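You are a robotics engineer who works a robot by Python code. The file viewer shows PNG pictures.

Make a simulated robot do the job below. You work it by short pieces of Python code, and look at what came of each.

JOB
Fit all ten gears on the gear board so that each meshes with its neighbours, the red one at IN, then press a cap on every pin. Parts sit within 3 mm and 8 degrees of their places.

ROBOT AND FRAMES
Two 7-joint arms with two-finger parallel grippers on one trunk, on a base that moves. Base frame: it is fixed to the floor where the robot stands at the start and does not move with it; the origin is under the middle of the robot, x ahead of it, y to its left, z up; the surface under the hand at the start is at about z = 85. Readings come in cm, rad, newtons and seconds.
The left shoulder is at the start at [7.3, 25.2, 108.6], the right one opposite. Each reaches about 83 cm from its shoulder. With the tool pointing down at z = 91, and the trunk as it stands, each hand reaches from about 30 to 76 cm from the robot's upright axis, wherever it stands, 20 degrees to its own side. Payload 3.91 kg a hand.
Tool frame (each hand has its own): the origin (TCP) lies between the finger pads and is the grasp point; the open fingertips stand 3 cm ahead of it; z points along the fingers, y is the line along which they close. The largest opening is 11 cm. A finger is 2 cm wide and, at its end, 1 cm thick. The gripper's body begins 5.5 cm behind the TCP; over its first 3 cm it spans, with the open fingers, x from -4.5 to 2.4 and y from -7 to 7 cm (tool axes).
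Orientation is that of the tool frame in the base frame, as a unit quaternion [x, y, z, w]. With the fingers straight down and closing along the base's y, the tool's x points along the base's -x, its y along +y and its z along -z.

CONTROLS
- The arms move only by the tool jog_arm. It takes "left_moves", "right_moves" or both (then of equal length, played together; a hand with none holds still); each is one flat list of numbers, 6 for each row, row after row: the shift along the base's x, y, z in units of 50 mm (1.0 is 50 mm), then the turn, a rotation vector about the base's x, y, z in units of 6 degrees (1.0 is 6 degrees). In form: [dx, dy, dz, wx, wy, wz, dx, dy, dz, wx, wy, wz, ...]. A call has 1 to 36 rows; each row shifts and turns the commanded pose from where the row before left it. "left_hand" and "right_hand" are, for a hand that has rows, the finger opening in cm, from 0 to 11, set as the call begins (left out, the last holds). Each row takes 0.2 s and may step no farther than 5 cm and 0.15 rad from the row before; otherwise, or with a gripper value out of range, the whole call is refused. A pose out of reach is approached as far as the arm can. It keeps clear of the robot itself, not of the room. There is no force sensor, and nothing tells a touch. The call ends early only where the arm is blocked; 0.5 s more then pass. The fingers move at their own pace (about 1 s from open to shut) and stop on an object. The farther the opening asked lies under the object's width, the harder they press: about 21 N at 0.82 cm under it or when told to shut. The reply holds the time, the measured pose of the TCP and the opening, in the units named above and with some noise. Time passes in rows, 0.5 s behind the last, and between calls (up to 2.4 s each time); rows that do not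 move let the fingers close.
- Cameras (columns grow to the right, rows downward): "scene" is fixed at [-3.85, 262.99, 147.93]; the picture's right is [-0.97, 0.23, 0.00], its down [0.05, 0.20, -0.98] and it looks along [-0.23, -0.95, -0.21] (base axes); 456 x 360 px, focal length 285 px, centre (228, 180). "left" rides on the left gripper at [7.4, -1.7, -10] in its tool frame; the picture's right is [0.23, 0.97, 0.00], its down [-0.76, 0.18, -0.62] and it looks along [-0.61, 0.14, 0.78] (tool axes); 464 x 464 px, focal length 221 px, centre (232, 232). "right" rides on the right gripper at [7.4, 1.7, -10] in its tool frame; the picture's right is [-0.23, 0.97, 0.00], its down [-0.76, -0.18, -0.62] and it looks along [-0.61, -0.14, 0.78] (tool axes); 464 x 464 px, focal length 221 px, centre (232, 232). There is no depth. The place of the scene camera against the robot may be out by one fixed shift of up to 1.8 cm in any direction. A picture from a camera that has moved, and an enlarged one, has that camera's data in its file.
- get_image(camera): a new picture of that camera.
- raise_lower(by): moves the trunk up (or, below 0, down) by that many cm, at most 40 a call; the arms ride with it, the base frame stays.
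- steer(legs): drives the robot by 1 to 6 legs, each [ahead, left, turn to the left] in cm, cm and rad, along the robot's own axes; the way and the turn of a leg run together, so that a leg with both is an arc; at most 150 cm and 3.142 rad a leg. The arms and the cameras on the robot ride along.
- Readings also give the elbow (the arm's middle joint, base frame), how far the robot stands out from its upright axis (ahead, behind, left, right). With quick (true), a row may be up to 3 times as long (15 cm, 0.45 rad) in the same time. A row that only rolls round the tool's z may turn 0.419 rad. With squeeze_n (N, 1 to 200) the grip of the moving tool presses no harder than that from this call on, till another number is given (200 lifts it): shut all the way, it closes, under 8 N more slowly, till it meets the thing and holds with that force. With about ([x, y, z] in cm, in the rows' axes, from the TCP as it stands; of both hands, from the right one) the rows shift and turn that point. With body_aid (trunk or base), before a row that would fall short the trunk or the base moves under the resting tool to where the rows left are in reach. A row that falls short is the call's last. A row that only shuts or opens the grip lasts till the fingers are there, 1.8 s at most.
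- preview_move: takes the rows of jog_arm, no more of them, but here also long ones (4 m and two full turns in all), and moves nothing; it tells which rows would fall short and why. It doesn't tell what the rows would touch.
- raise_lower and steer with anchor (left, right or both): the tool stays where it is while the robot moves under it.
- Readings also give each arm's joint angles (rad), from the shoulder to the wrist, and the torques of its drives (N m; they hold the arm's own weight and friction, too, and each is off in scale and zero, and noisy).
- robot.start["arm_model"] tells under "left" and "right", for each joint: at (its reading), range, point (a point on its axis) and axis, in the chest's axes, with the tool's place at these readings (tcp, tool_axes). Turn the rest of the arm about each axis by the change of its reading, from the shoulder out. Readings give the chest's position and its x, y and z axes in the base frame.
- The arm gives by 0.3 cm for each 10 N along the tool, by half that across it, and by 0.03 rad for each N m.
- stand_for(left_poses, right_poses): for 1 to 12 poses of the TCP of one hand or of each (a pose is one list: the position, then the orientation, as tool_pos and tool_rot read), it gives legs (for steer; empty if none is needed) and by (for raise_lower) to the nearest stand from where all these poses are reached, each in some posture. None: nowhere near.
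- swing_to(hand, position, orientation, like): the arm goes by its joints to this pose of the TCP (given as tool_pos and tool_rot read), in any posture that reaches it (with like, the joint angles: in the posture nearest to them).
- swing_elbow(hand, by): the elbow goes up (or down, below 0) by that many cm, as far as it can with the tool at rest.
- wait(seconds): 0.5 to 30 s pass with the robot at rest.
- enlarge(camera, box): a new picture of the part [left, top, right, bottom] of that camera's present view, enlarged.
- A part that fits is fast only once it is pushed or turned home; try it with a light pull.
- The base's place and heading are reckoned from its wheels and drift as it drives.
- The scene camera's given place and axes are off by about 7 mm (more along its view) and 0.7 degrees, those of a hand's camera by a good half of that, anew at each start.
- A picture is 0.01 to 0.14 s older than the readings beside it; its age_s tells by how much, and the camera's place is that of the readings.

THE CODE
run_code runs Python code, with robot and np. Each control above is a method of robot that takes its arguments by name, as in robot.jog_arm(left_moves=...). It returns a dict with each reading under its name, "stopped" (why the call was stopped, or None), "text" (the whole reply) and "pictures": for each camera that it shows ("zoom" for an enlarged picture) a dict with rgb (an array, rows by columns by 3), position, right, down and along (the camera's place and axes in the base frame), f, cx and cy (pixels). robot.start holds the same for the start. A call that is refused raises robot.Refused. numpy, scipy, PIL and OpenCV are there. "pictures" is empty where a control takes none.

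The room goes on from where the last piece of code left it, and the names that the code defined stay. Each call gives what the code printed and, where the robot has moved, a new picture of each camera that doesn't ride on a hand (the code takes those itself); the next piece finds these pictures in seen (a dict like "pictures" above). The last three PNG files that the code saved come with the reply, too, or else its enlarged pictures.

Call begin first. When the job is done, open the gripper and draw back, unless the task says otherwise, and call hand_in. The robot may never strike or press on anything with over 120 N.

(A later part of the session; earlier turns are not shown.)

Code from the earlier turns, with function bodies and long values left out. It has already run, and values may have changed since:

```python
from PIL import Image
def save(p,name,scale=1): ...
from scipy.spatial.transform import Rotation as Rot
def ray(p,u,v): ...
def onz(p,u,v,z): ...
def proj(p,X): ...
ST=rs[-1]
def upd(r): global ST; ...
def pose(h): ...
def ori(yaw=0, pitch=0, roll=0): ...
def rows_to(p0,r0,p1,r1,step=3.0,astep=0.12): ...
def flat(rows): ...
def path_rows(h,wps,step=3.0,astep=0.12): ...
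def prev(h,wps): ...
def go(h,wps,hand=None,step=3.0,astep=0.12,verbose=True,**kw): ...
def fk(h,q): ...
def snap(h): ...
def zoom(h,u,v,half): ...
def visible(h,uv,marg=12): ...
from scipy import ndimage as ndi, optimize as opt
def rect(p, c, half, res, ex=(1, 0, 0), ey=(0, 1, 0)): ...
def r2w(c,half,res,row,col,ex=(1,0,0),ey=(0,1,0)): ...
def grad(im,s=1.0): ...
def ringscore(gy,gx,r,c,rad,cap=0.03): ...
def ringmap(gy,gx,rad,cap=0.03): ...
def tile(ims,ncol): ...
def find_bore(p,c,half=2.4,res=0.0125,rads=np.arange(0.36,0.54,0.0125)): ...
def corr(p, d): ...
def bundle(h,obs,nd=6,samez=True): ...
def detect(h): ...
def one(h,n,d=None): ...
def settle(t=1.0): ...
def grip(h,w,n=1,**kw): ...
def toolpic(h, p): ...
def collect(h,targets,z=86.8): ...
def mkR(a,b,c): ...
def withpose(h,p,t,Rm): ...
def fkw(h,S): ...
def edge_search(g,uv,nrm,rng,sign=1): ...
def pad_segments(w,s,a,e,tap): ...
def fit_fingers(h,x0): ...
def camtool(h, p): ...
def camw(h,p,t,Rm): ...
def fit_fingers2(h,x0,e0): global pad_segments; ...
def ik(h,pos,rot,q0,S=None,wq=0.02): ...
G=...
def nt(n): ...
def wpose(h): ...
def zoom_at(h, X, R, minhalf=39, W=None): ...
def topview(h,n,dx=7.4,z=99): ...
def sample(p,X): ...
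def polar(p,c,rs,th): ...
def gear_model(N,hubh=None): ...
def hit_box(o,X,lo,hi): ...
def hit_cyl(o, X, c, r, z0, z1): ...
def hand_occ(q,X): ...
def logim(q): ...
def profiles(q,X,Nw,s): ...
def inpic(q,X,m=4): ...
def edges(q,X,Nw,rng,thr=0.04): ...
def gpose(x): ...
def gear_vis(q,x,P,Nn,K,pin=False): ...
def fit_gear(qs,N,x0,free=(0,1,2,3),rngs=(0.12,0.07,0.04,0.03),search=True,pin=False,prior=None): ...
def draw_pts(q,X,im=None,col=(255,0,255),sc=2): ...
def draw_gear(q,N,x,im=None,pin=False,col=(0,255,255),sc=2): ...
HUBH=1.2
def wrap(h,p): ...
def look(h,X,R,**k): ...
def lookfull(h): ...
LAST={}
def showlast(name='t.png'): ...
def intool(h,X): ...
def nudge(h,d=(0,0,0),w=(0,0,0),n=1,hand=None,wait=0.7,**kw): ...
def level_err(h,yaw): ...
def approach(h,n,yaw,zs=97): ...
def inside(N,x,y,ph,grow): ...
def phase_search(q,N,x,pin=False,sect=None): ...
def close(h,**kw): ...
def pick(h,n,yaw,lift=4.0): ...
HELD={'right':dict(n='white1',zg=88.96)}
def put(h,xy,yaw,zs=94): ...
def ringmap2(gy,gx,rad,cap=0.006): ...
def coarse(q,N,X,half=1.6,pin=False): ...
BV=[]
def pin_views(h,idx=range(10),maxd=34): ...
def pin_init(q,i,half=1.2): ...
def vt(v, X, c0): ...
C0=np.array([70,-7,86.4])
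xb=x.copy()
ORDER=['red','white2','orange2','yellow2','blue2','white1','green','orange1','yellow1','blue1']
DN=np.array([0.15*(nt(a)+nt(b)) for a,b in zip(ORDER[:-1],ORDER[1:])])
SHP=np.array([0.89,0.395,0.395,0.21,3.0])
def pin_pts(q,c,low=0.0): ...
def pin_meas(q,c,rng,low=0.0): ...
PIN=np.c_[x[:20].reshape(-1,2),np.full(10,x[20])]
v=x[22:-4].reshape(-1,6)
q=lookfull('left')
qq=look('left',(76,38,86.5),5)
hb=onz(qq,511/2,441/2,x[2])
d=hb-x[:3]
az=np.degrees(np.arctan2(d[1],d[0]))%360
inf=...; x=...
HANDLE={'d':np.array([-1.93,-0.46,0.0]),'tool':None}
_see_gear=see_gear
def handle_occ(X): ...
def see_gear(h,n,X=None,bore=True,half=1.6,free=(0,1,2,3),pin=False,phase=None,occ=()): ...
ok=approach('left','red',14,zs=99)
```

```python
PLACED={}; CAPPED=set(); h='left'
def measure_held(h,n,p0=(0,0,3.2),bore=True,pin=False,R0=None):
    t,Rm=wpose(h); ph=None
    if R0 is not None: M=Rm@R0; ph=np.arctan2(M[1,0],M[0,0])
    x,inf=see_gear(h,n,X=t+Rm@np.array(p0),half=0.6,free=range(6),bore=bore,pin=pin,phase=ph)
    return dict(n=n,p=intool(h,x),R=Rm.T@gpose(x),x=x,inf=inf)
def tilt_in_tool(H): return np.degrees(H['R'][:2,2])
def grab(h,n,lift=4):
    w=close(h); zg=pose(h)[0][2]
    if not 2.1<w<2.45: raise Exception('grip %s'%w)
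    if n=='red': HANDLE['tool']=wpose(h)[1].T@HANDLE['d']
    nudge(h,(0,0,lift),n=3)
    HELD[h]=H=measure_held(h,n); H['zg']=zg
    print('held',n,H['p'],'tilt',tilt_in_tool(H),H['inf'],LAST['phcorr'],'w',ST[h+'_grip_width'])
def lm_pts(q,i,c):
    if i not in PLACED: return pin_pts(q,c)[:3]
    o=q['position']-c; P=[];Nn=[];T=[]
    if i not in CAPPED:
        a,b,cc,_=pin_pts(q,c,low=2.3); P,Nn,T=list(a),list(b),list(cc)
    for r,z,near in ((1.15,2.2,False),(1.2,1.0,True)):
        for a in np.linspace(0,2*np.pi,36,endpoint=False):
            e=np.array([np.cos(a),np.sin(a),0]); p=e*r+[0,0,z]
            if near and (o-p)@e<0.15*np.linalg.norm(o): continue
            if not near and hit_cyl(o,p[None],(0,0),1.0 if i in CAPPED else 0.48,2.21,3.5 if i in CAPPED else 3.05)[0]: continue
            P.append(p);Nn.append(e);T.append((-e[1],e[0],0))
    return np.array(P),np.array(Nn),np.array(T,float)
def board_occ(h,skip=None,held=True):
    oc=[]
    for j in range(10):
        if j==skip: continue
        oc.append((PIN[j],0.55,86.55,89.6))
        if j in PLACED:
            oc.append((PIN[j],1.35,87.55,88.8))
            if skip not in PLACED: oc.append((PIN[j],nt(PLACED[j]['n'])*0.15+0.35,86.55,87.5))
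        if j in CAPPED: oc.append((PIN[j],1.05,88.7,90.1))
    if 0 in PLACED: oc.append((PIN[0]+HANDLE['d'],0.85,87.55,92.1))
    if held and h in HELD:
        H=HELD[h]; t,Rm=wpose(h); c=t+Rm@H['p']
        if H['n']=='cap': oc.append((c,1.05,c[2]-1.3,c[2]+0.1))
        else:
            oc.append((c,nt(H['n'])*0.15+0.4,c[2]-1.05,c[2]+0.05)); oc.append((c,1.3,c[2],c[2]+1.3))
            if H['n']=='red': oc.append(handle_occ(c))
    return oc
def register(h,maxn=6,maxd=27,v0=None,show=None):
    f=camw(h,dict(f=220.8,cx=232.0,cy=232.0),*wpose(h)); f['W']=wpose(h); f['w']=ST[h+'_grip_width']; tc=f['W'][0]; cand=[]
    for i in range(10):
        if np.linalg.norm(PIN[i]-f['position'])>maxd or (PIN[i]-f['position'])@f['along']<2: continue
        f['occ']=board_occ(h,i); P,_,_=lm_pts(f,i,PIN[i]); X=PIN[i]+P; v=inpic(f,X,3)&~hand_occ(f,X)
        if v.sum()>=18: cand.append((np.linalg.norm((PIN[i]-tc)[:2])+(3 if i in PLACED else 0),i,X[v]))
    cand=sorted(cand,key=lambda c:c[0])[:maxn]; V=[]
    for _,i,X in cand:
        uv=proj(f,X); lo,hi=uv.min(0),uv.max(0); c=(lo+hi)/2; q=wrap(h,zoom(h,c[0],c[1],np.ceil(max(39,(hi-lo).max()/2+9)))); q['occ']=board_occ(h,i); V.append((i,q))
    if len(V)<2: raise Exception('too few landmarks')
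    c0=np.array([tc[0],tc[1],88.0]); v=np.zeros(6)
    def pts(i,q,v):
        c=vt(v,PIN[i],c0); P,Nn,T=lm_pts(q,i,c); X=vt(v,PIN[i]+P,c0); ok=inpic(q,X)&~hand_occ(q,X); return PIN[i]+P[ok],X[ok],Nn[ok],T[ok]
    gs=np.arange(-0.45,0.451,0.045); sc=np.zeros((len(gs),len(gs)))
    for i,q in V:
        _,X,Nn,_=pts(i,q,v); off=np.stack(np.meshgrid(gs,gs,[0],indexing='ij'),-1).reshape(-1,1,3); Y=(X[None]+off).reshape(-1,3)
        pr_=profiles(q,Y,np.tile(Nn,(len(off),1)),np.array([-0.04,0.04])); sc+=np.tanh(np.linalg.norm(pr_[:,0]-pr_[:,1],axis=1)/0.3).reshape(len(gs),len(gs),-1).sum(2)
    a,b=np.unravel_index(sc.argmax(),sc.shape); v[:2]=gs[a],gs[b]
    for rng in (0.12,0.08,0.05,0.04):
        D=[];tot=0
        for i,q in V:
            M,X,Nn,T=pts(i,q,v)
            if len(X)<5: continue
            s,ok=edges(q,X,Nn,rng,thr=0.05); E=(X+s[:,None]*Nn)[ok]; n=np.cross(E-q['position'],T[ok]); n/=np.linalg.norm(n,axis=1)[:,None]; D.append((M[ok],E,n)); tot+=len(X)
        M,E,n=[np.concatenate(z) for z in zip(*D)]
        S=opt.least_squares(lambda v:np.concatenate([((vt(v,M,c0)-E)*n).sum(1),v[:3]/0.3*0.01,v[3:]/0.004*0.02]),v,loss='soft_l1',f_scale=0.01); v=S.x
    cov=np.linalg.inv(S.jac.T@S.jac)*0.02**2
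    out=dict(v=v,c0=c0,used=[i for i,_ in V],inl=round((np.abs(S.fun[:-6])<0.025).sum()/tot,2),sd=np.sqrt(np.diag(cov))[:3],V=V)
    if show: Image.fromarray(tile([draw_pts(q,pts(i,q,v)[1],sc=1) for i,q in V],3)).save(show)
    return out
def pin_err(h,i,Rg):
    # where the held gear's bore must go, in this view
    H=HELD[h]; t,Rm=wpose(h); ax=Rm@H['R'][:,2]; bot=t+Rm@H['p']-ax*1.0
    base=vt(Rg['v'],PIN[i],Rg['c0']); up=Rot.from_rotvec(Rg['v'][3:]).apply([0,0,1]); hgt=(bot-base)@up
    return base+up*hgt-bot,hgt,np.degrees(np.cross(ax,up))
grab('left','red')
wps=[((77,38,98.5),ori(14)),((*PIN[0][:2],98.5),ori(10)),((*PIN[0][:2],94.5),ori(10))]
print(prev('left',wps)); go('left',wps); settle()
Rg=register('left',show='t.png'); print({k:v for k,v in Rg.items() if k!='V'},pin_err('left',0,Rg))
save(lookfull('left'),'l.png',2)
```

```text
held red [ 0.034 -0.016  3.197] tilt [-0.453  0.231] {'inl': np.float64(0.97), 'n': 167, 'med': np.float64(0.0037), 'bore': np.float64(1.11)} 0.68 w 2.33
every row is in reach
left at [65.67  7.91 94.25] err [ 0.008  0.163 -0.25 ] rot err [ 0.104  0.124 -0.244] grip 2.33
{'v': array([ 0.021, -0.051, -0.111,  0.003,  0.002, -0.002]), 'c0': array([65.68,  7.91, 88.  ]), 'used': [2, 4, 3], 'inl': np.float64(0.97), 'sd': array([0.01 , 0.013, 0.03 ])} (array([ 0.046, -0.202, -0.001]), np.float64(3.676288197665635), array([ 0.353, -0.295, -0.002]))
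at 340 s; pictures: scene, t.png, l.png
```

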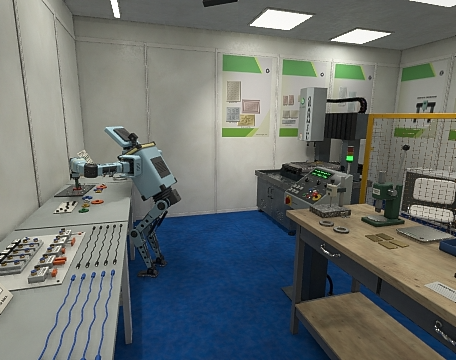

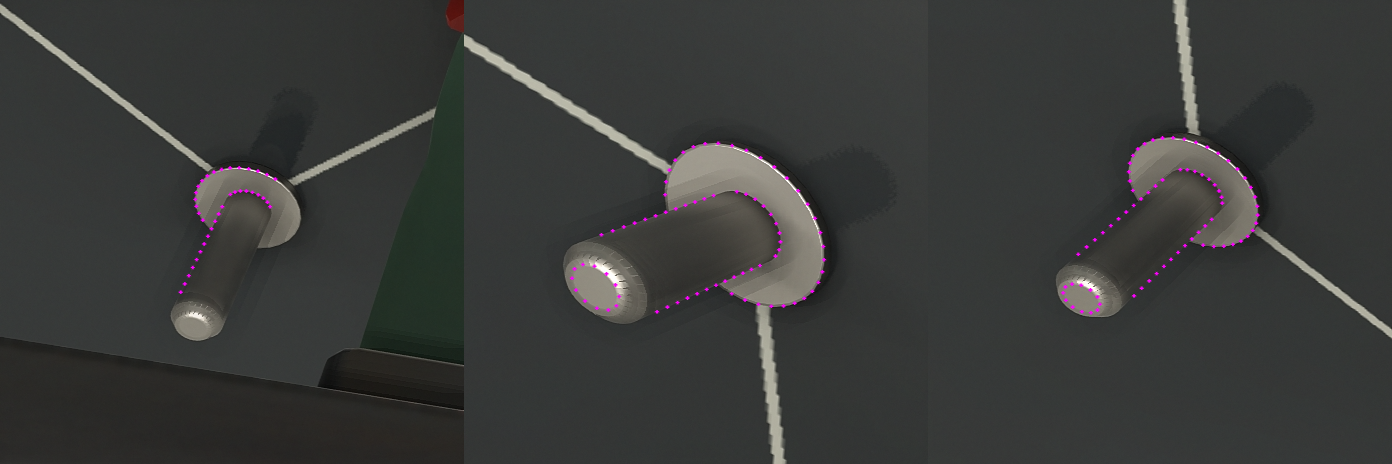

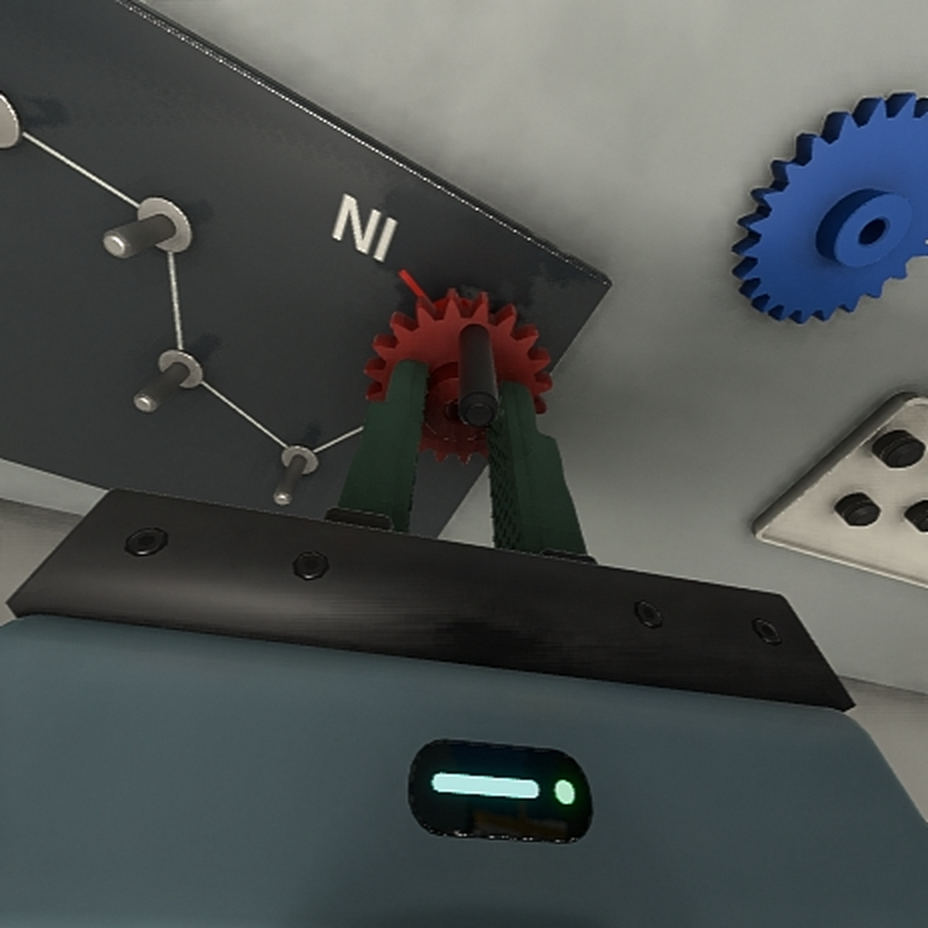

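```python
def mesh_err(h,i,Rg):
    # turn (deg) that the held gear needs to mesh with the one on the pin before
    j=i-1; n1=PLACED[j]['n']; N1=nt(n1); H=HELD[h]; N2=nt(H['n']); c1=vt(Rg['v'],PIN[j],Rg['c0'])+[0,0,1.0]; c2=vt(Rg['v'],PIN[i],Rg['c0'])
    oc=[o for o in board_occ(h,j)]
    q=look(h,c1,N1*0.15+0.7); q['occ']=oc; x0=np.r_[c1,0,Rg['v'][3:5]]
    x,inf=fit_gear(q,N1,x0,free=(0,1,3),pin=True,rngs=(0.07,0.04,0.03)); LAST.update(q=q,N=N1,x=x,pin=True)
    al=np.arctan2(*(c2-c1)[[1,0]]); M=wpose(h)[1]@H['R']; p2=np.arctan2(M[1,0],M[0,0])
    e=(np.pi-N1*(x[3]-al)-N2*(p2-al-np.pi)+np.pi)%(2*np.pi)-np.pi
    return np.degrees(e/N2),dict(inf,corr=LAST['phcorr'],dph=round(np.degrees(x[3]-LAST['ph0']),2),ph=round(np.degrees(x[3]-Rg['v'][5]),2),off=(x[:2]-c1[:2]).round(3))
def servo(h,i,hgt,tol=0.045,its=4,tilt=0.0,mesh=False):
    for it in range(its+1):
        Rg=register(h); e,hh,tl=pin_err(h,i,Rg); e[2]+=hgt-hh; me=0;mi=None
        if mesh: me,mi=mesh_err(h,i,Rg)
        mm=np.radians(me)*nt(HELD[h]['n'])*0.15 if mesh else 0
        print(' servo h=%.2f'%hh,'err',e,'tilt',tl[:2],Rg['used'],Rg['inl'],Rg['sd'][:2],'mesh %.2f deg'%me if mesh else '',mi or '')
        if Rg['inl']<0.6: raise Exception('poor registration')
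        if (np.linalg.norm(e[:2])<tol and abs(e[2])<0.2 and abs(mm)<0.04) or it==its: break
        w=np.array([tl[0]*tilt,tl[1]*tilt,me])*(1,1,1); tilt=0
        nudge(h,e,w,n=2 if abs(me)<8 else 3,about=[0,0,-4.2])
    return Rg,e,hh
def lower(h,i,hh,to,mesh=False):
    nudge(h,(0,0,to-hh),n=int(np.ceil(abs(to-hh)/0.25)))
    Rg=register(h); H0=HELD[h]; H=measure_held(h,H0['n'],H0['p'],bore=False,pin=True,R0=H0['R']); sl=H['p']-H0['p']; e,hh,tl=pin_err(h,i,Rg)
    print('lowered h=%.2f'%hh,'err',e[:2],'slip',sl,'tilt in hand',tilt_in_tool(H),H['inf']['inl'],Rg['used'],Rg['inl'],'tcp',pose(h)[0],'tq',ST[h+'_joint torques'][:4])
    return Rg,e,hh,sl
Rg,e,hh=servo('left',0,3.4,tilt=0.6)
if np.linalg.norm(e[:2])<0.08:
    Rg,e,hh,sl=lower('left',0,hh,2.3)
showlast()
```

```text
servo h=3.68 err [ 0.046 -0.204 -0.278] tilt [ 0.361 -0.303] [2, 4, 3] 0.98 [0.009 0.013]  
 servo h=3.41 err [-0.016 -0.031 -0.009] tilt [ 0.369 -0.301] [2, 4, 3] 0.96 [0.01  0.013]  
lowered h=2.39 err [0.021 0.011] slip [-0.002 -0.001 -0.009] tilt in hand [-0.307  0.263] 1.01 [2, 4, 3] 0.98 tcp [65.69  7.87 93.13] tq [16.32, -0.02, 11.09, -0.76]
at 344 s; pictures: scene, t.png
```

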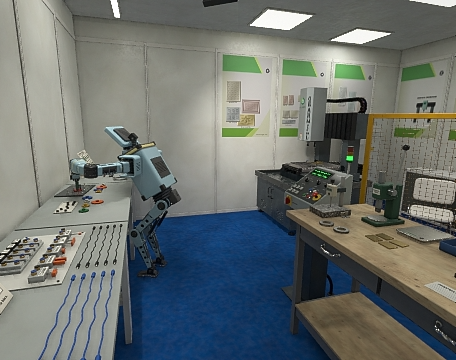

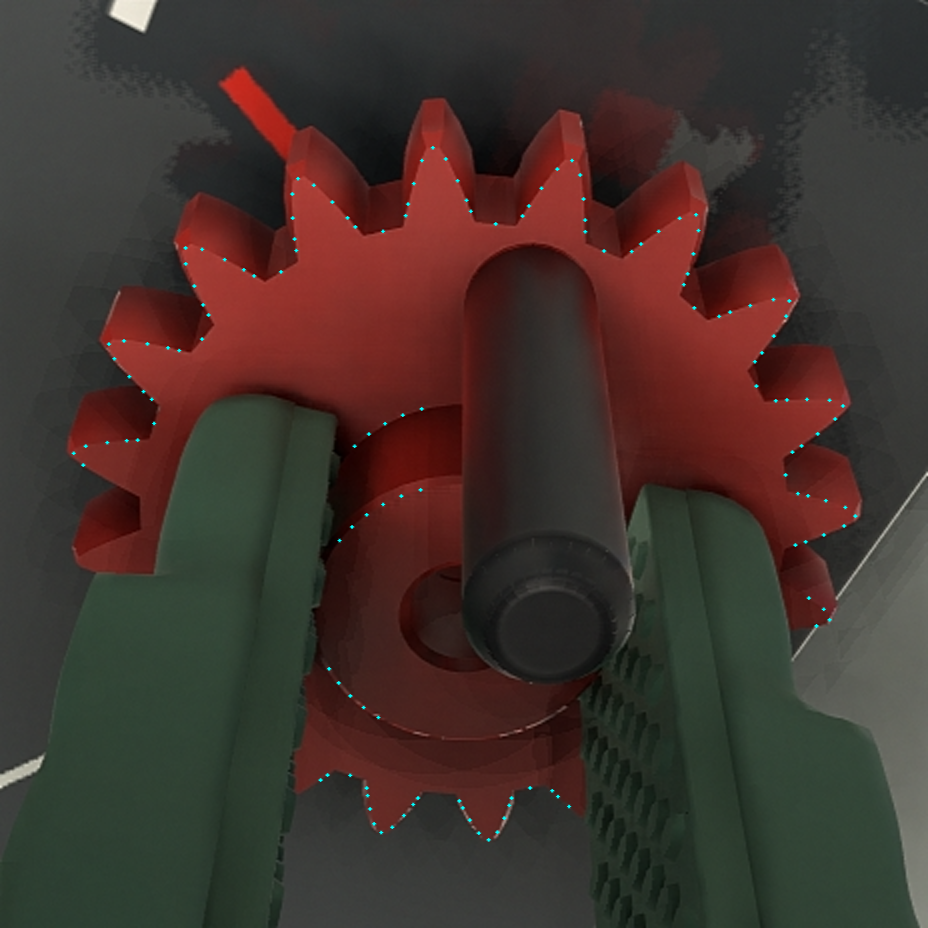

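```python
Rg,e,hh,sl=lower('left',0,hh,1.2)
Rg,e,hh,sl=lower('left',0,hh,0.03)
def release(h,i):
    H=HELD[h]
    if H['n']=='red': HANDLE['d']=wpose(h)[1]@HANDLE['tool']; HANDLE['d'][2]=0; HANDLE['tool']=None
    grip(h,3.6); settle(0.5); PLACED[i]=dict(n=H['n']); HELD.pop(h)
    nudge(h,(0,0,3.6),n=4)
    return check_gear(h,i)
def check_gear(h,i,Rg=None):
    Rg=Rg or register(h); n=PLACED[i]['n']; c=vt(Rg['v'],PIN[i],Rg['c0'])+[0,0,1.0]
    q=look(h,c,nt(n)*0.15+0.7); q['occ']=board_occ(h,i)
    x,inf=fit_gear(q,nt(n),np.r_[c,0,Rg['v'][3:5]],free=range(6),pin=True,rngs=(0.1,0.07,0.04,0.03)); LAST.update(q=q,N=nt(n),x=x,pin=True)
    PLACED[i]['ph']=x[3]-Rg['v'][5]; print('seat',i,n,'offset',x[:3]-c,'tilt',np.degrees(x[4:]-Rg['v'][3:5]),'phase',np.degrees(PLACED[i]['ph']).round(2),inf,LAST['phcorr'],Rg['used']); return x[:3]-c
if abs(hh)<0.2: release('left',0)
showlast()
```

```text
lowered h=1.18 err [0.028 0.003] slip [ 0.002 -0.003 -0.018] tilt in hand [-0.303  0.292] 1.01 [4, 3] 0.95 tcp [65.68  7.8  91.86] tq [16.15, 0.2, 11.03, -0.51]
lowered h=0.11 err [0.033 0.   ] slip [ 0.005 -0.002 -0.024] tilt in hand [-0.295  0.121] 0.99 [4, 3] 0.98 tcp [65.69  7.68 90.79] tq [15.53, 1.64, 10.63, -1.26]
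seat 0 red offset [-0.029 -0.022  0.068] tilt [-0.314 -0.207] phase 9.19 {'inl': np.float64(0.98), 'n': 197, 'med': np.float64(0.0034)} 0.72 [0, 1, 4, 3]
at 351 s; pictures: scene, t.png
```

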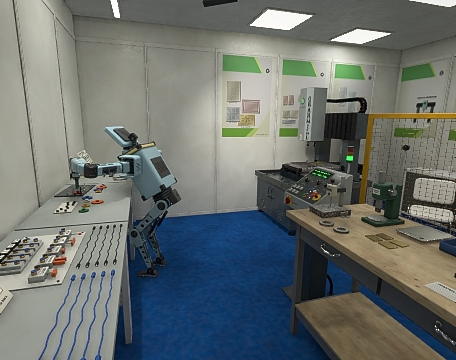

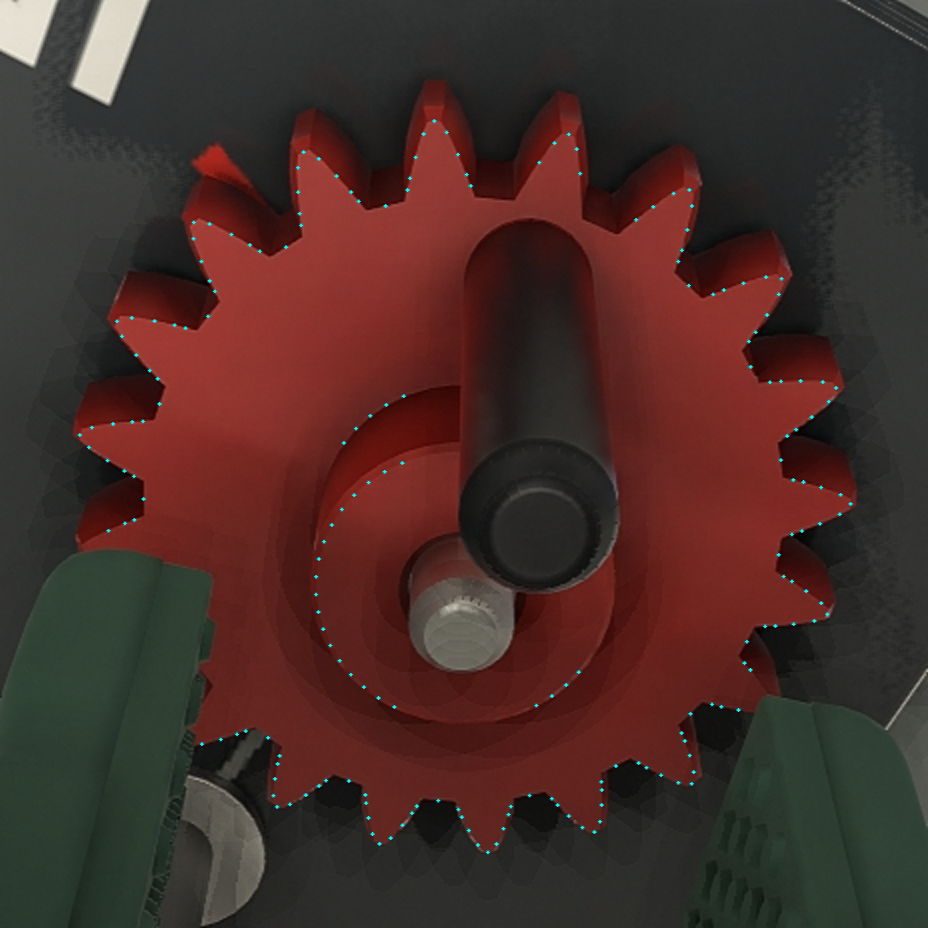

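```python
def fetch(n,yaw):
    if not approach('left',n,yaw,zs=98.5): showlast(); raise Exception('approach failed')
    grab('left',n)
def carry(i,yaw):
    p,_=pose('left'); wps=[((p[0],p[1],98.5),None),((*PIN[i][:2],98.5),ori(yaw)),((*PIN[i][:2],94.6),ori(yaw))]
    t=prev('left',wps+[((*PIN[i][:2],90.6),ori(yaw))])
    if 'every row' not in t: raise Exception(t)
    go('left',wps,verbose=False); settle()
    H=HELD['left']; H2=measure_held('left',H['n'],H['p'],bore=False,R0=H['R']); print('in hand',H2['p'],tilt_in_tool(H2),H2['inf'],'turned',np.degrees(Rot.from_matrix(H['R'].T@H2['R']).as_rotvec()))
    if H2['inf']['inl']>0.8: H['p']=(H['p']+H2['p'])/2; H['R']=Rot.from_matrix(np.array([H['R'],H2['R']])).mean().as_matrix()
def start(i):
    Rg,e,hh=servo('left',i,3.4,tilt=0.6,mesh=True)
    if np.linalg.norm(e[:2])>0.09: raise Exception('not centred')
    Rg,e,hh,sl=lower('left',i,hh,2.3)
    if hh>2.6 or np.abs(sl).max()>0.15: raise Exception('did not enter')
    Rg,e,hh,sl=lower('left',i,hh,1.25)
    if hh>1.55 or np.abs(sl).max()>0.15: raise Exception('did not slide')
    for it in range(3):
        me,mi=mesh_err('left',i,Rg); print(' mesh',round(me,2),mi)
        if abs(np.radians(me)*nt(HELD['left']['n'])*0.15)<0.05: break
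        nudge('left',(e[0],e[1],0),(0,0,me),n=2); Rg=register('left'); e,hh,_=pin_err('left',i,Rg)
    return Rg,e,hh
fetch('white2',30); carry(1,0); Rg,e,hh=start(1); showlast('t.png')
save(look('left',(PIN[0]+PIN[1])/2+[0.8,0,1.5],4),'z.png',2)
```

```text
hover [54.114 30.042 85.959] {'inl': np.float64(0.94), 'n': 213, 'med': np.float64(0.0043), 'bore': np.float64(2.19)} [ 0.027 -0.318  6.582]
low [54.009 29.999 85.916] {'inl': np.float64(0.98), 'n': 212, 'med': np.float64(0.0046), 'bore': np.float64(2.09)} err [-0.011 -0.001 -0.624]
low [54.104 30.038 85.931] {'inl': np.float64(0.97), 'n': 209, 'med': np.float64(0.0047), 'bore': np.float64(1.98)} err [-0.006 -0.002 -0.029]
held white2 [-0.017 -0.004  3.177] tilt [-0.374 -0.131] {'inl': np.float64(1.0), 'n': 153, 'med': np.float64(0.0035), 'bore': np.float64(1.84)} 0.52 w 2.31
in hand [-0.025 -0.002  3.186] [-0.331 -0.271] {'inl': np.float64(1.01), 'n': 154, 'med': np.float64(0.0033), 'bore': None} turned [ 0.146 -0.003  0.01 ]
 servo h=3.90 err [ 0.05   0.029 -0.505] tilt [ 0.158 -0.09 ] [0, 3, 4, 5] 0.97 [0.006 0.003] mesh 10.06 deg {'inl': np.float64(0.88), 'n': 227, 'med': np.float64(0.0093), 'corr': np.float64(0.78), 'dph': np.float64(-0.05), 'ph': np.float64(9.19), 'off': array([0.01 , 0.002])}
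 servo h=3.37 err [-0.039  0.06   0.035] tilt [ 0.101 -0.09 ] [2, 0, 3, 4] 0.98 [0.005 0.004] mesh 0.06 deg {'inl': np.float64(0.89), 'n': 221, 'med': np.float64(0.009), 'corr': np.float64(0.77), 'dph': np.float64(-0.12), 'ph': np.float64(9.21), 'off': array([ 0.014, -0.004])}
 servo h=3.46 err [ 0.033 -0.06  -0.061] tilt [ 0.107 -0.096] [2, 0, 3, 4] 0.98 [0.005 0.003] mesh 0.08 deg {'inl': np.float64(0.89), 'n': 223, 'med': np.float64(0.0095), 'corr': np.float64(0.77), 'dph': np.float64(-0.15), 'ph': np.float64(9.19), 'off': array([ 0.013, -0.003])}
 servo h=3.35 err [0.059 0.038 0.052] tilt [ 0.109 -0.081] [2, 0, 3, 4] 0.96 [0.005 0.004] mesh 0.05 deg {'inl': np.float64(0.92), 'n': 218, 'med': np.float64(0.0082), 'corr': np.float64(0.77), 'dph': np.float64(-0.15), 'ph': np.float64(9.22), 'off': array([ 0.012, -0.006])}
 servo h=3.45 err [-0.061 -0.03  -0.052] tilt [ 0.057 -0.114] [2, 0, 3, 4] 0.98 [0.005 0.003] mesh -0.02 deg {'inl': np.float64(0.86), 'n': 220, 'med': np.float64(0.0093), 'corr': np.float64(0.77), 'dph': np.float64(-0.11), 'ph': np.float64(9.25), 'off': array([ 0.012, -0.005])}
lowered h=2.35 err [0.003 0.016] slip [-0.008  0.004 -0.065] tilt in hand [ 3.369 -1.46 ] 0.98 [2, 0, 3, 4] 0.97 tcp [70.36  6.55 93.04] tq [18.91, 3.11, 10.92, 0.48]
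lowered h=1.17 err [0.002 0.024] slip [-0.006  0.005 -0.07 ] tilt in hand [ 3.408 -1.53 ] 0.98 [2, 0, 3, 4] 0.96 tcp [70.34  6.63 91.92] tq [18.45, 3.26, 10.91, 0.7]
 mesh 0.05 {'inl': np.float64(0.97), 'n': 199, 'med': np.float64(0.0076), 'corr': np.float64(0.77), 'dph': np.float64(-0.09), 'ph': np.float64(9.21), 'off': array([ 0.01 , -0.006])}
at 375 s; pictures: scene, t.png, z.png
```

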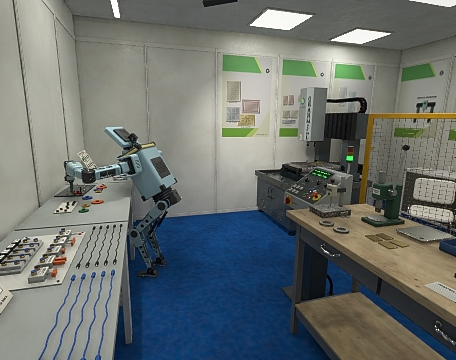

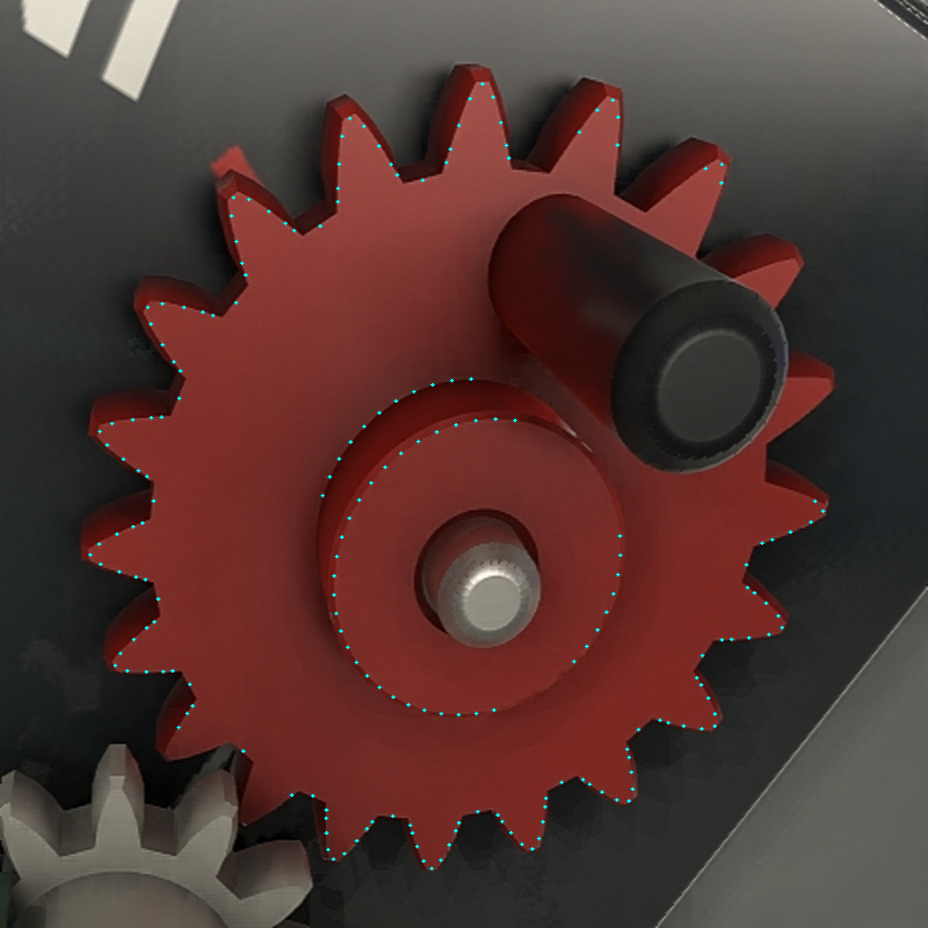

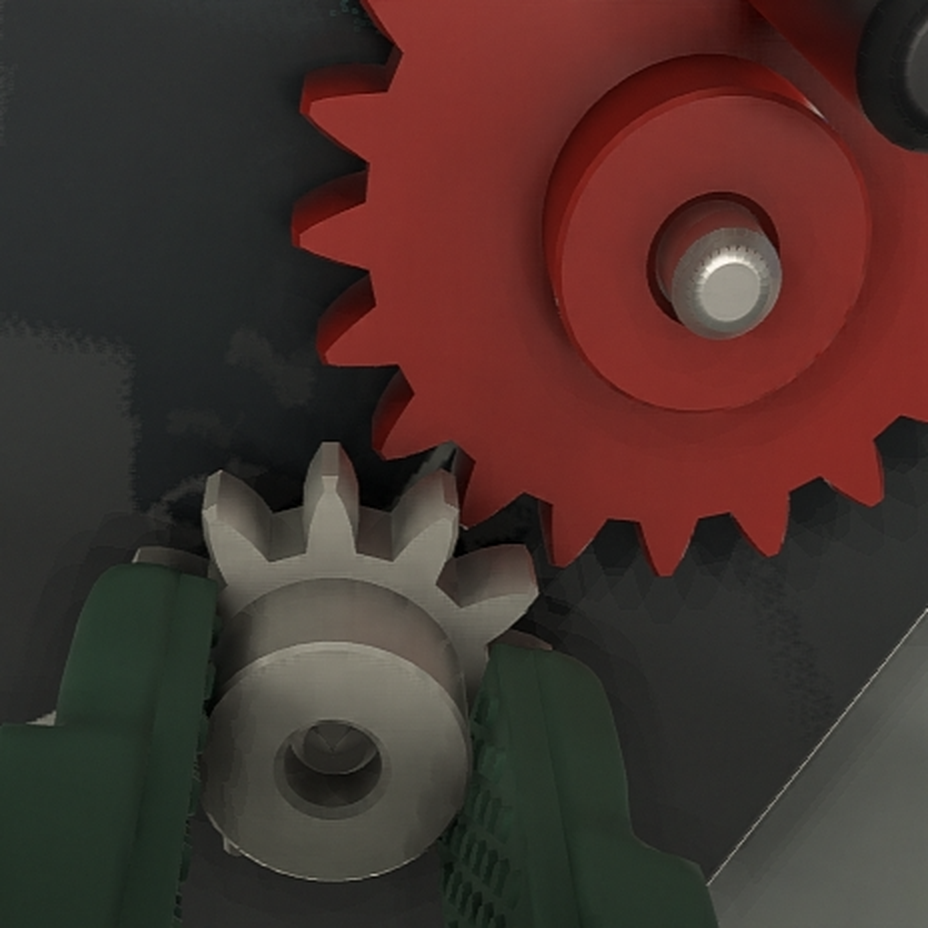

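```python
H0=HELD['left']; H=measure_held('left',H0['n'],H0['p'],bore=False,pin=False,R0=H0['R']); print(H['p']-H0['p'],tilt_in_tool(H),H['inf']); showlast()
```

```text
[-0.001 -0.002 -0.002] [-0.379 -0.105] {'inl': np.float64(0.97), 'n': 154, 'med': np.float64(0.0042), 'bore': None}
at 375 s; pictures: t.png
```

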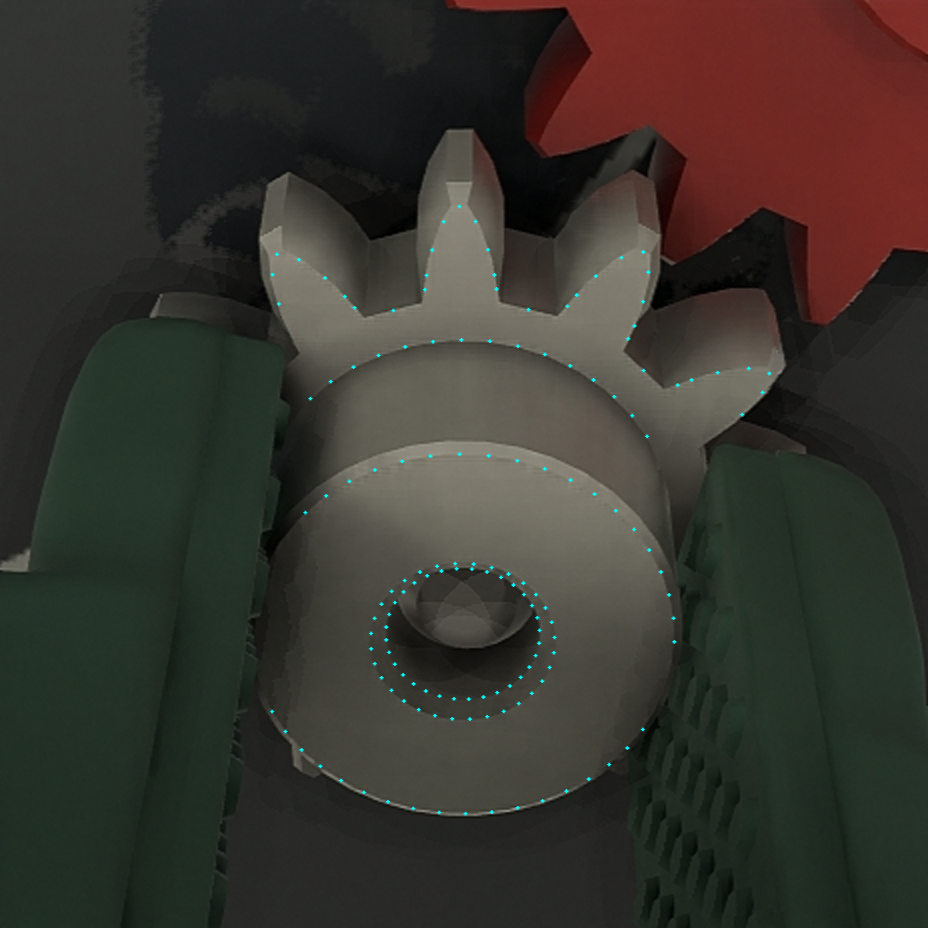

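```python
def gear_vis(q,x,P,Nn,K,pin=False):
    Rm=gpose(x); X=x[:3]+P@Rm.T; o=Rm.T@(q['position']-x[:3]); vis=inpic(q,X)&~hand_occ(q,X)
    vis&=~((K==0)&hit_cyl(o,P,(0,0),1.3,0.02,HUBH+0.05)); vis&=~((K==4)&(((o-P)*Nn).sum(1)<0.15*np.linalg.norm(o)))
    if pin=='cap': vis&=(K!=2)&(K!=3)&~hit_cyl(o,P,(0,0),1.05,HUBH+0.01,HUBH+1.4)
    elif pin: vis&=(K!=3)&~hit_cyl(o,P,(0,0),0.46,HUBH+0.01,HUBH+0.8)
    return X,Nn@Rm.T,vis
def lower(h,i,hh,to,mesh=False):
    nudge(h,(0,0,to-hh),n=int(np.ceil(abs(to-hh)/0.25)))
    Rg=register(h); H0=HELD[h]; H=measure_held(h,H0['n'],H0['p'],bore=False,pin=to<0.9,R0=H0['R']); sl=H['p']-H0['p']; e,hh,tl=pin_err(h,i,Rg)
    print('lowered h=%.2f'%hh,'err',e[:2],'slip',sl,'tilt in hand',tilt_in_tool(H),H['inf']['inl'],Rg['used'],Rg['inl'],'tq',ST[h+'_joint torques'][:4])
    return Rg,e,hh,sl
def servo(h,i,hgt,tol=0.06,its=4,tilt=0.0,mesh=False):
    for it in range(its+1):
        Rg=register(h); e,hh,tl=pin_err(h,i,Rg); e[2]+=hgt-hh; me=0;mi=None
        if mesh: me,mi=mesh_err(h,i,Rg)
        mm=np.radians(me)*nt(HELD[h]['n'])*0.15 if mesh else 0
        print(' servo h=%.2f'%hh,'err',e,'tilt',tl[:2],Rg['used'],Rg['inl'],Rg['sd'][:2],'mesh %.2f deg'%me if mesh else '',(float(mi['inl']),float(mi['corr']),float(mi['dph'])) if mesh else '')
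        if Rg['inl']<0.6: raise Exception('poor registration')
        if (np.linalg.norm(e[:2])<tol and abs(e[2])<0.2 and abs(mm)<0.04) or it==its: break
        w=np.array([tl[0]*tilt,tl[1]*tilt,me]); tilt=0; d=e.copy()
        if np.linalg.norm(e)<0.2: d=e*[0.55,0.55,0]
        nudge(h,d,w,n=2 if abs(me)<8 else 3,about=[0,0,-4.2])
    return Rg,e,hh
def finish(i,hh):
    Rg,e,hh,sl=lower('left',i,hh,0.55)
    if hh>0.8 or np.abs(sl).max()>0.15: raise Exception('teeth did not enter')
    Rg,e,hh,sl=lower('left',i,hh,0.0)
    if hh>0.25 or np.abs(sl).max()>0.15: raise Exception('not down')
    return release('left',i)
finish(1,hh); showlast('t1.png')
fetch('orange2',50); carry(2,10); Rg,e,hh=start(2); showlast('t.png')
save(look('left',(PIN[1]+PIN[2])/2+[0,0,1.5],4),'z.png',2)
```

```text
lowered h=0.56 err [0.012 0.024] slip [-0.006 -0.001  0.01 ] tilt in hand [-0.341 -0.138] 1.01 [2, 0, 3, 4] 0.97 tq [18.75, 3.48, 10.89, 0.77]
lowered h=0.01 err [-0.003  0.027] slip [ 0.021 -0.012 -0.058] tilt in hand [-0.038 -0.062] 1.01 [0, 3, 4] 0.97 tq [18.44, 3.71, 11.02, 0.79]
seat 1 white2 offset [-0.054 -0.061  0.148] tilt [-0.269  0.221] phase 24.22 {'inl': np.float64(0.98), 'n': 172, 'med': np.float64(0.0046)} 0.49 [1, 0, 3, 4]
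hover [45.81  33.911 85.877] {'inl': np.float64(0.9), 'n': 363, 'med': np.float64(0.0054), 'bore': np.float64(1.98)} [ 0.244 -0.032  6.403]
low [45.778 33.839 85.859] {'inl': np.float64(0.92), 'n': 337, 'med': np.float64(0.0048), 'bore': np.float64(1.7)} err [-0.042 -0.011 -0.511]
low [45.822 33.821 85.904] {'inl': np.float64(0.92), 'n': 335, 'med': np.float64(0.0056), 'bore': np.float64(1.74)} err [-0.038 -0.009 -0.016]
held orange2 [ 0.031 -0.011  3.22 ] tilt [-0.107 -0.005] {'inl': np.float64(0.94), 'n': 317, 'med': np.float64(0.004), 'bore': np.float64(1.64)} 0.62 w 2.33
in hand [ 0.035 -0.014  3.198] [-0.102 -0.042] {'inl': np.float64(0.97), 'n': 318, 'med': np.float64(0.004), 'bore': None} turned [ 0.031  0.022 -0.015]
 servo h=3.86 err [ 0.025  0.007 -0.456] tilt [ 0.373 -0.197] [3, 1, 0] 0.95 [0.003 0.004] mesh 0.04 deg (0.93, 0.55, -0.12)
 servo h=3.40 err [ 0.011  0.017 -0.005] tilt [ 0.403 -0.173] [3, 1, 0] 0.95 [0.003 0.004] mesh 0.03 deg (0.95, 0.55, -0.12)
lowered h=2.28 err [ 0.016 -0.013] slip [ 0.003 -0.001 -0.013] tilt in hand [-0.029 -0.072] 0.97 [3, 1, 0] 0.97 tq [22.71, 1.66, 11.1, 0.57]
lowered h=1.31 err [ 0.02  -0.012] slip [ 0.003 -0.003 -0.015] tilt in hand [-0.043 -0.055] 0.97 [3, 1, 0] 0.96 tq [22.71, 2.12, 10.52, 0.6]
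 mesh 0.02 {'inl': np.float64(0.97), 'n': 143, 'med': np.float64(0.0055), 'corr': np.float64(0.53), 'dph': np.float64(-0.1), 'ph': np.float64(24.28), 'off': array([ 0.011, -0.029])}
at 402 s; pictures: scene, t1.png, t.png, z.png
```

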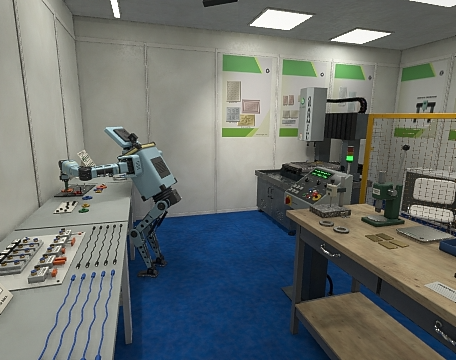

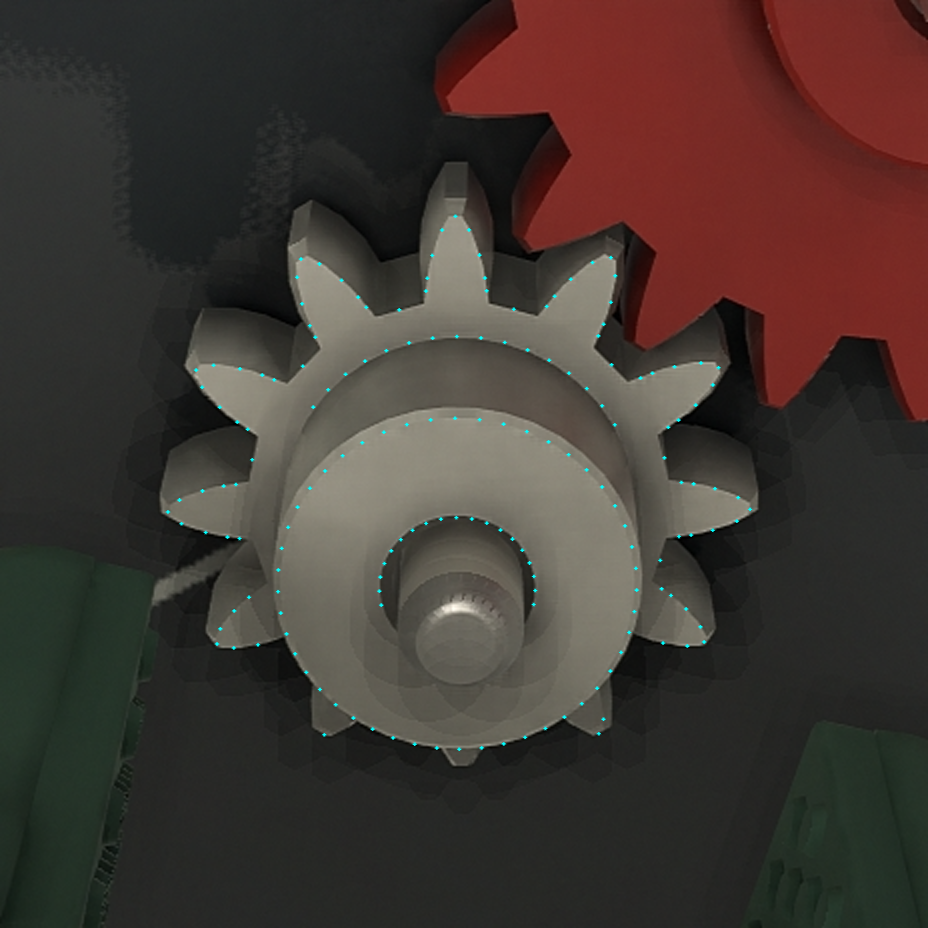

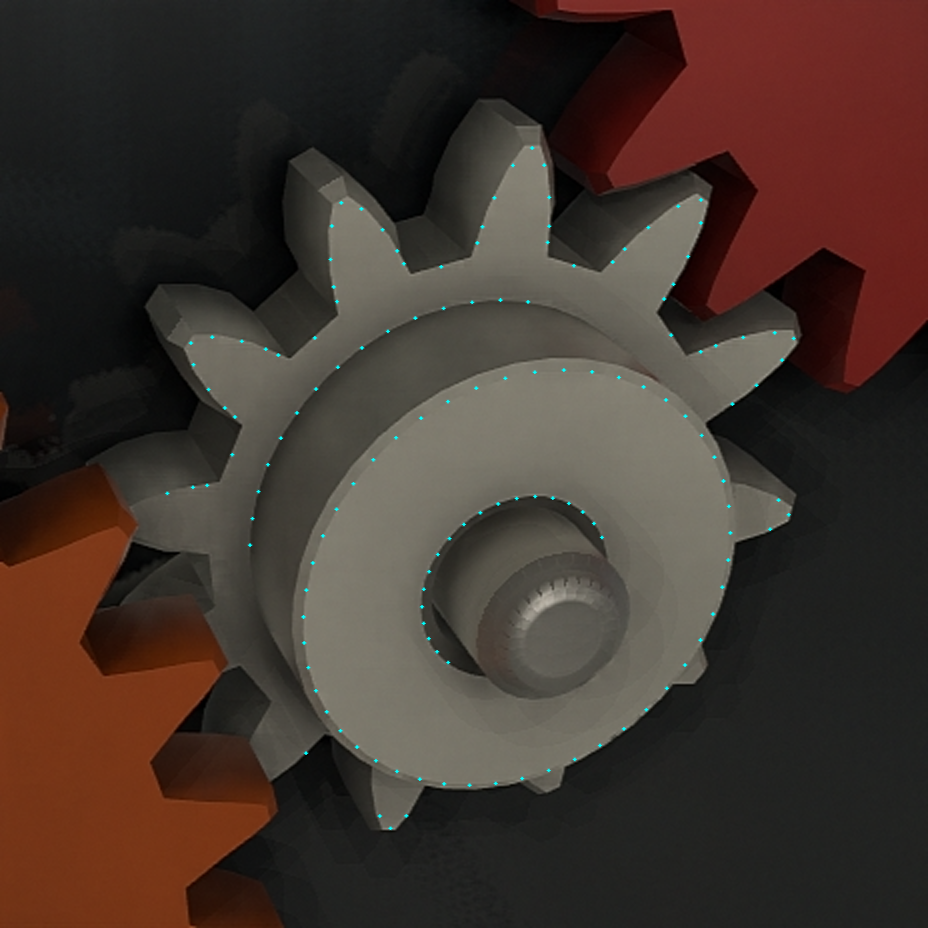

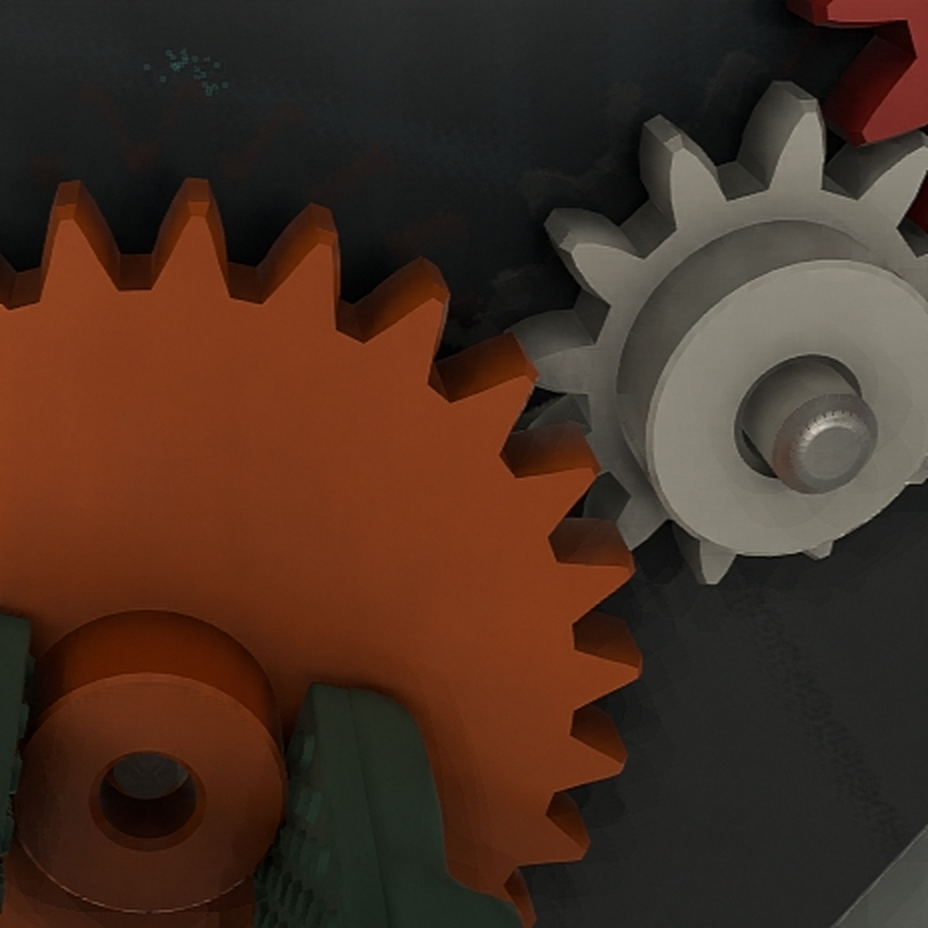

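```python
finish(2,hh); showlast('t1.png')
fetch('yellow2',50); carry(3,-25); Rg,e,hh=start(3); finish(3,hh); showlast('t2.png')
save(lookfull('left'),'l.png',2)
```

```text
lowered h=0.52 err [ 0.021 -0.012] slip [ 0.006 -0.004 -0.021] tilt in hand [-0.037  0.022] 0.98 [3, 1, 0] 0.96 tq [22.71, 1.76, 11.1, 0.75]
lowered h=0.05 err [0.016 0.002] slip [ 0.007 -0.003 -0.023] tilt in hand [-0.078 -0.01 ] 0.99 [3, 1, 0] 0.95 tq [21.13, 1.65, 10.16, 0.88]
seat 2 orange2 offset [-0.03  -0.008  0.047] tilt [-0.197  0.62 ] phase 5.71 {'inl': np.float64(0.93), 'n': 310, 'med': np.float64(0.0053)} 0.7 [2, 3, 1, 0]
hover [51.982 42.89  85.964] {'inl': np.float64(0.95), 'n': 291, 'med': np.float64(0.0039), 'bore': np.float64(2.0)} [ 0.224 -0.124  6.457]
low [51.989 42.904 85.928] {'inl': np.float64(0.94), 'n': 277, 'med': np.float64(0.0049), 'bore': np.float64(1.85)} err [ 0.009  0.114 -0.582]
low [51.999 42.862 85.786] {'inl': np.float64(0.94), 'n': 269, 'med': np.float64(0.0051), 'bore': np.float64(1.92)} err [-0.021 -0.018 -0.034]
held yellow2 [ 0.033 -0.007  3.22 ] tilt [-0.168 -0.152] {'inl': np.float64(0.98), 'n': 195, 'med': np.float64(0.0038), 'bore': np.float64(1.8)} 0.67 w 2.26
in hand [ 0.044 -0.012  3.187] [ 0.068 -0.15 ] {'inl': np.float64(0.99), 'n': 196, 'med': np.float64(0.0039), 'bore': None} turned [ 0.122 -0.202 -0.063]
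 servo h=3.98 err [ 0.258  0.008 -0.576] tilt [0.022 0.162] [4, 5, 6, 2, 7, 1] 0.91 [0.002 0.003] mesh 2.85 deg (0.95, 0.67, 0.03)
 servo h=3.43 err [-0.014  0.055 -0.025] tilt [-0.007  0.124] [4, 5, 6, 2, 7, 1] 0.91 [0.002 0.003] mesh 0.16 deg (0.94, 0.66, 0.07)
lowered h=2.26 err [-0.     0.004] slip [ 0.006 -0.001 -0.017] tilt in hand [ 0.093 -0.238] 1.01 [4, 5, 6, 2, 7, 1] 0.93 tq [22.71, 0.8, 11.18, -0.14]
lowered h=1.25 err [0.002 0.003] slip [ 0.009 -0.002 -0.022] tilt in hand [ 0.049 -0.297] 1.0 [4, 5, 6, 2, 7, 1] 0.92 tq [22.59, 1.08, 11.15, -0.07]
 mesh 0.17 {'inl': np.float64(0.95), 'n': 259, 'med': np.float64(0.0052), 'corr': np.float64(0.66), 'dph': np.float64(0.05), 'ph': np.float64(5.66), 'off': array([-0.01,  0.  ])}
lowered h=0.58 err [0.003 0.003] slip [ 0.018 -0.003 -0.044] tilt in hand [-0.016 -0.278] 1.0 [4, 5, 6, 2, 7, 1] 0.91 tq [22.78, 1.21, 11.21, -0.15]
lowered h=0.07 err [0.004 0.003] slip [ 0.018 -0.004 -0.042] tilt in hand [ 0.022 -0.253] 1.0 [4, 5, 6, 2, 7, 1] 0.93 tq [22.53, 1.16, 11.21, -0.27]
seat 3 yellow2 offset [-0.04  -0.007  0.099] tilt [-0.213  0.183] phase 13.69 {'inl': np.float64(0.97), 'n': 238, 'med': np.float64(0.0041)} 0.6 [3, 4, 5, 6, 2, 7]
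at 438 s; pictures: scene, t1.png, t2.png, l.png
```

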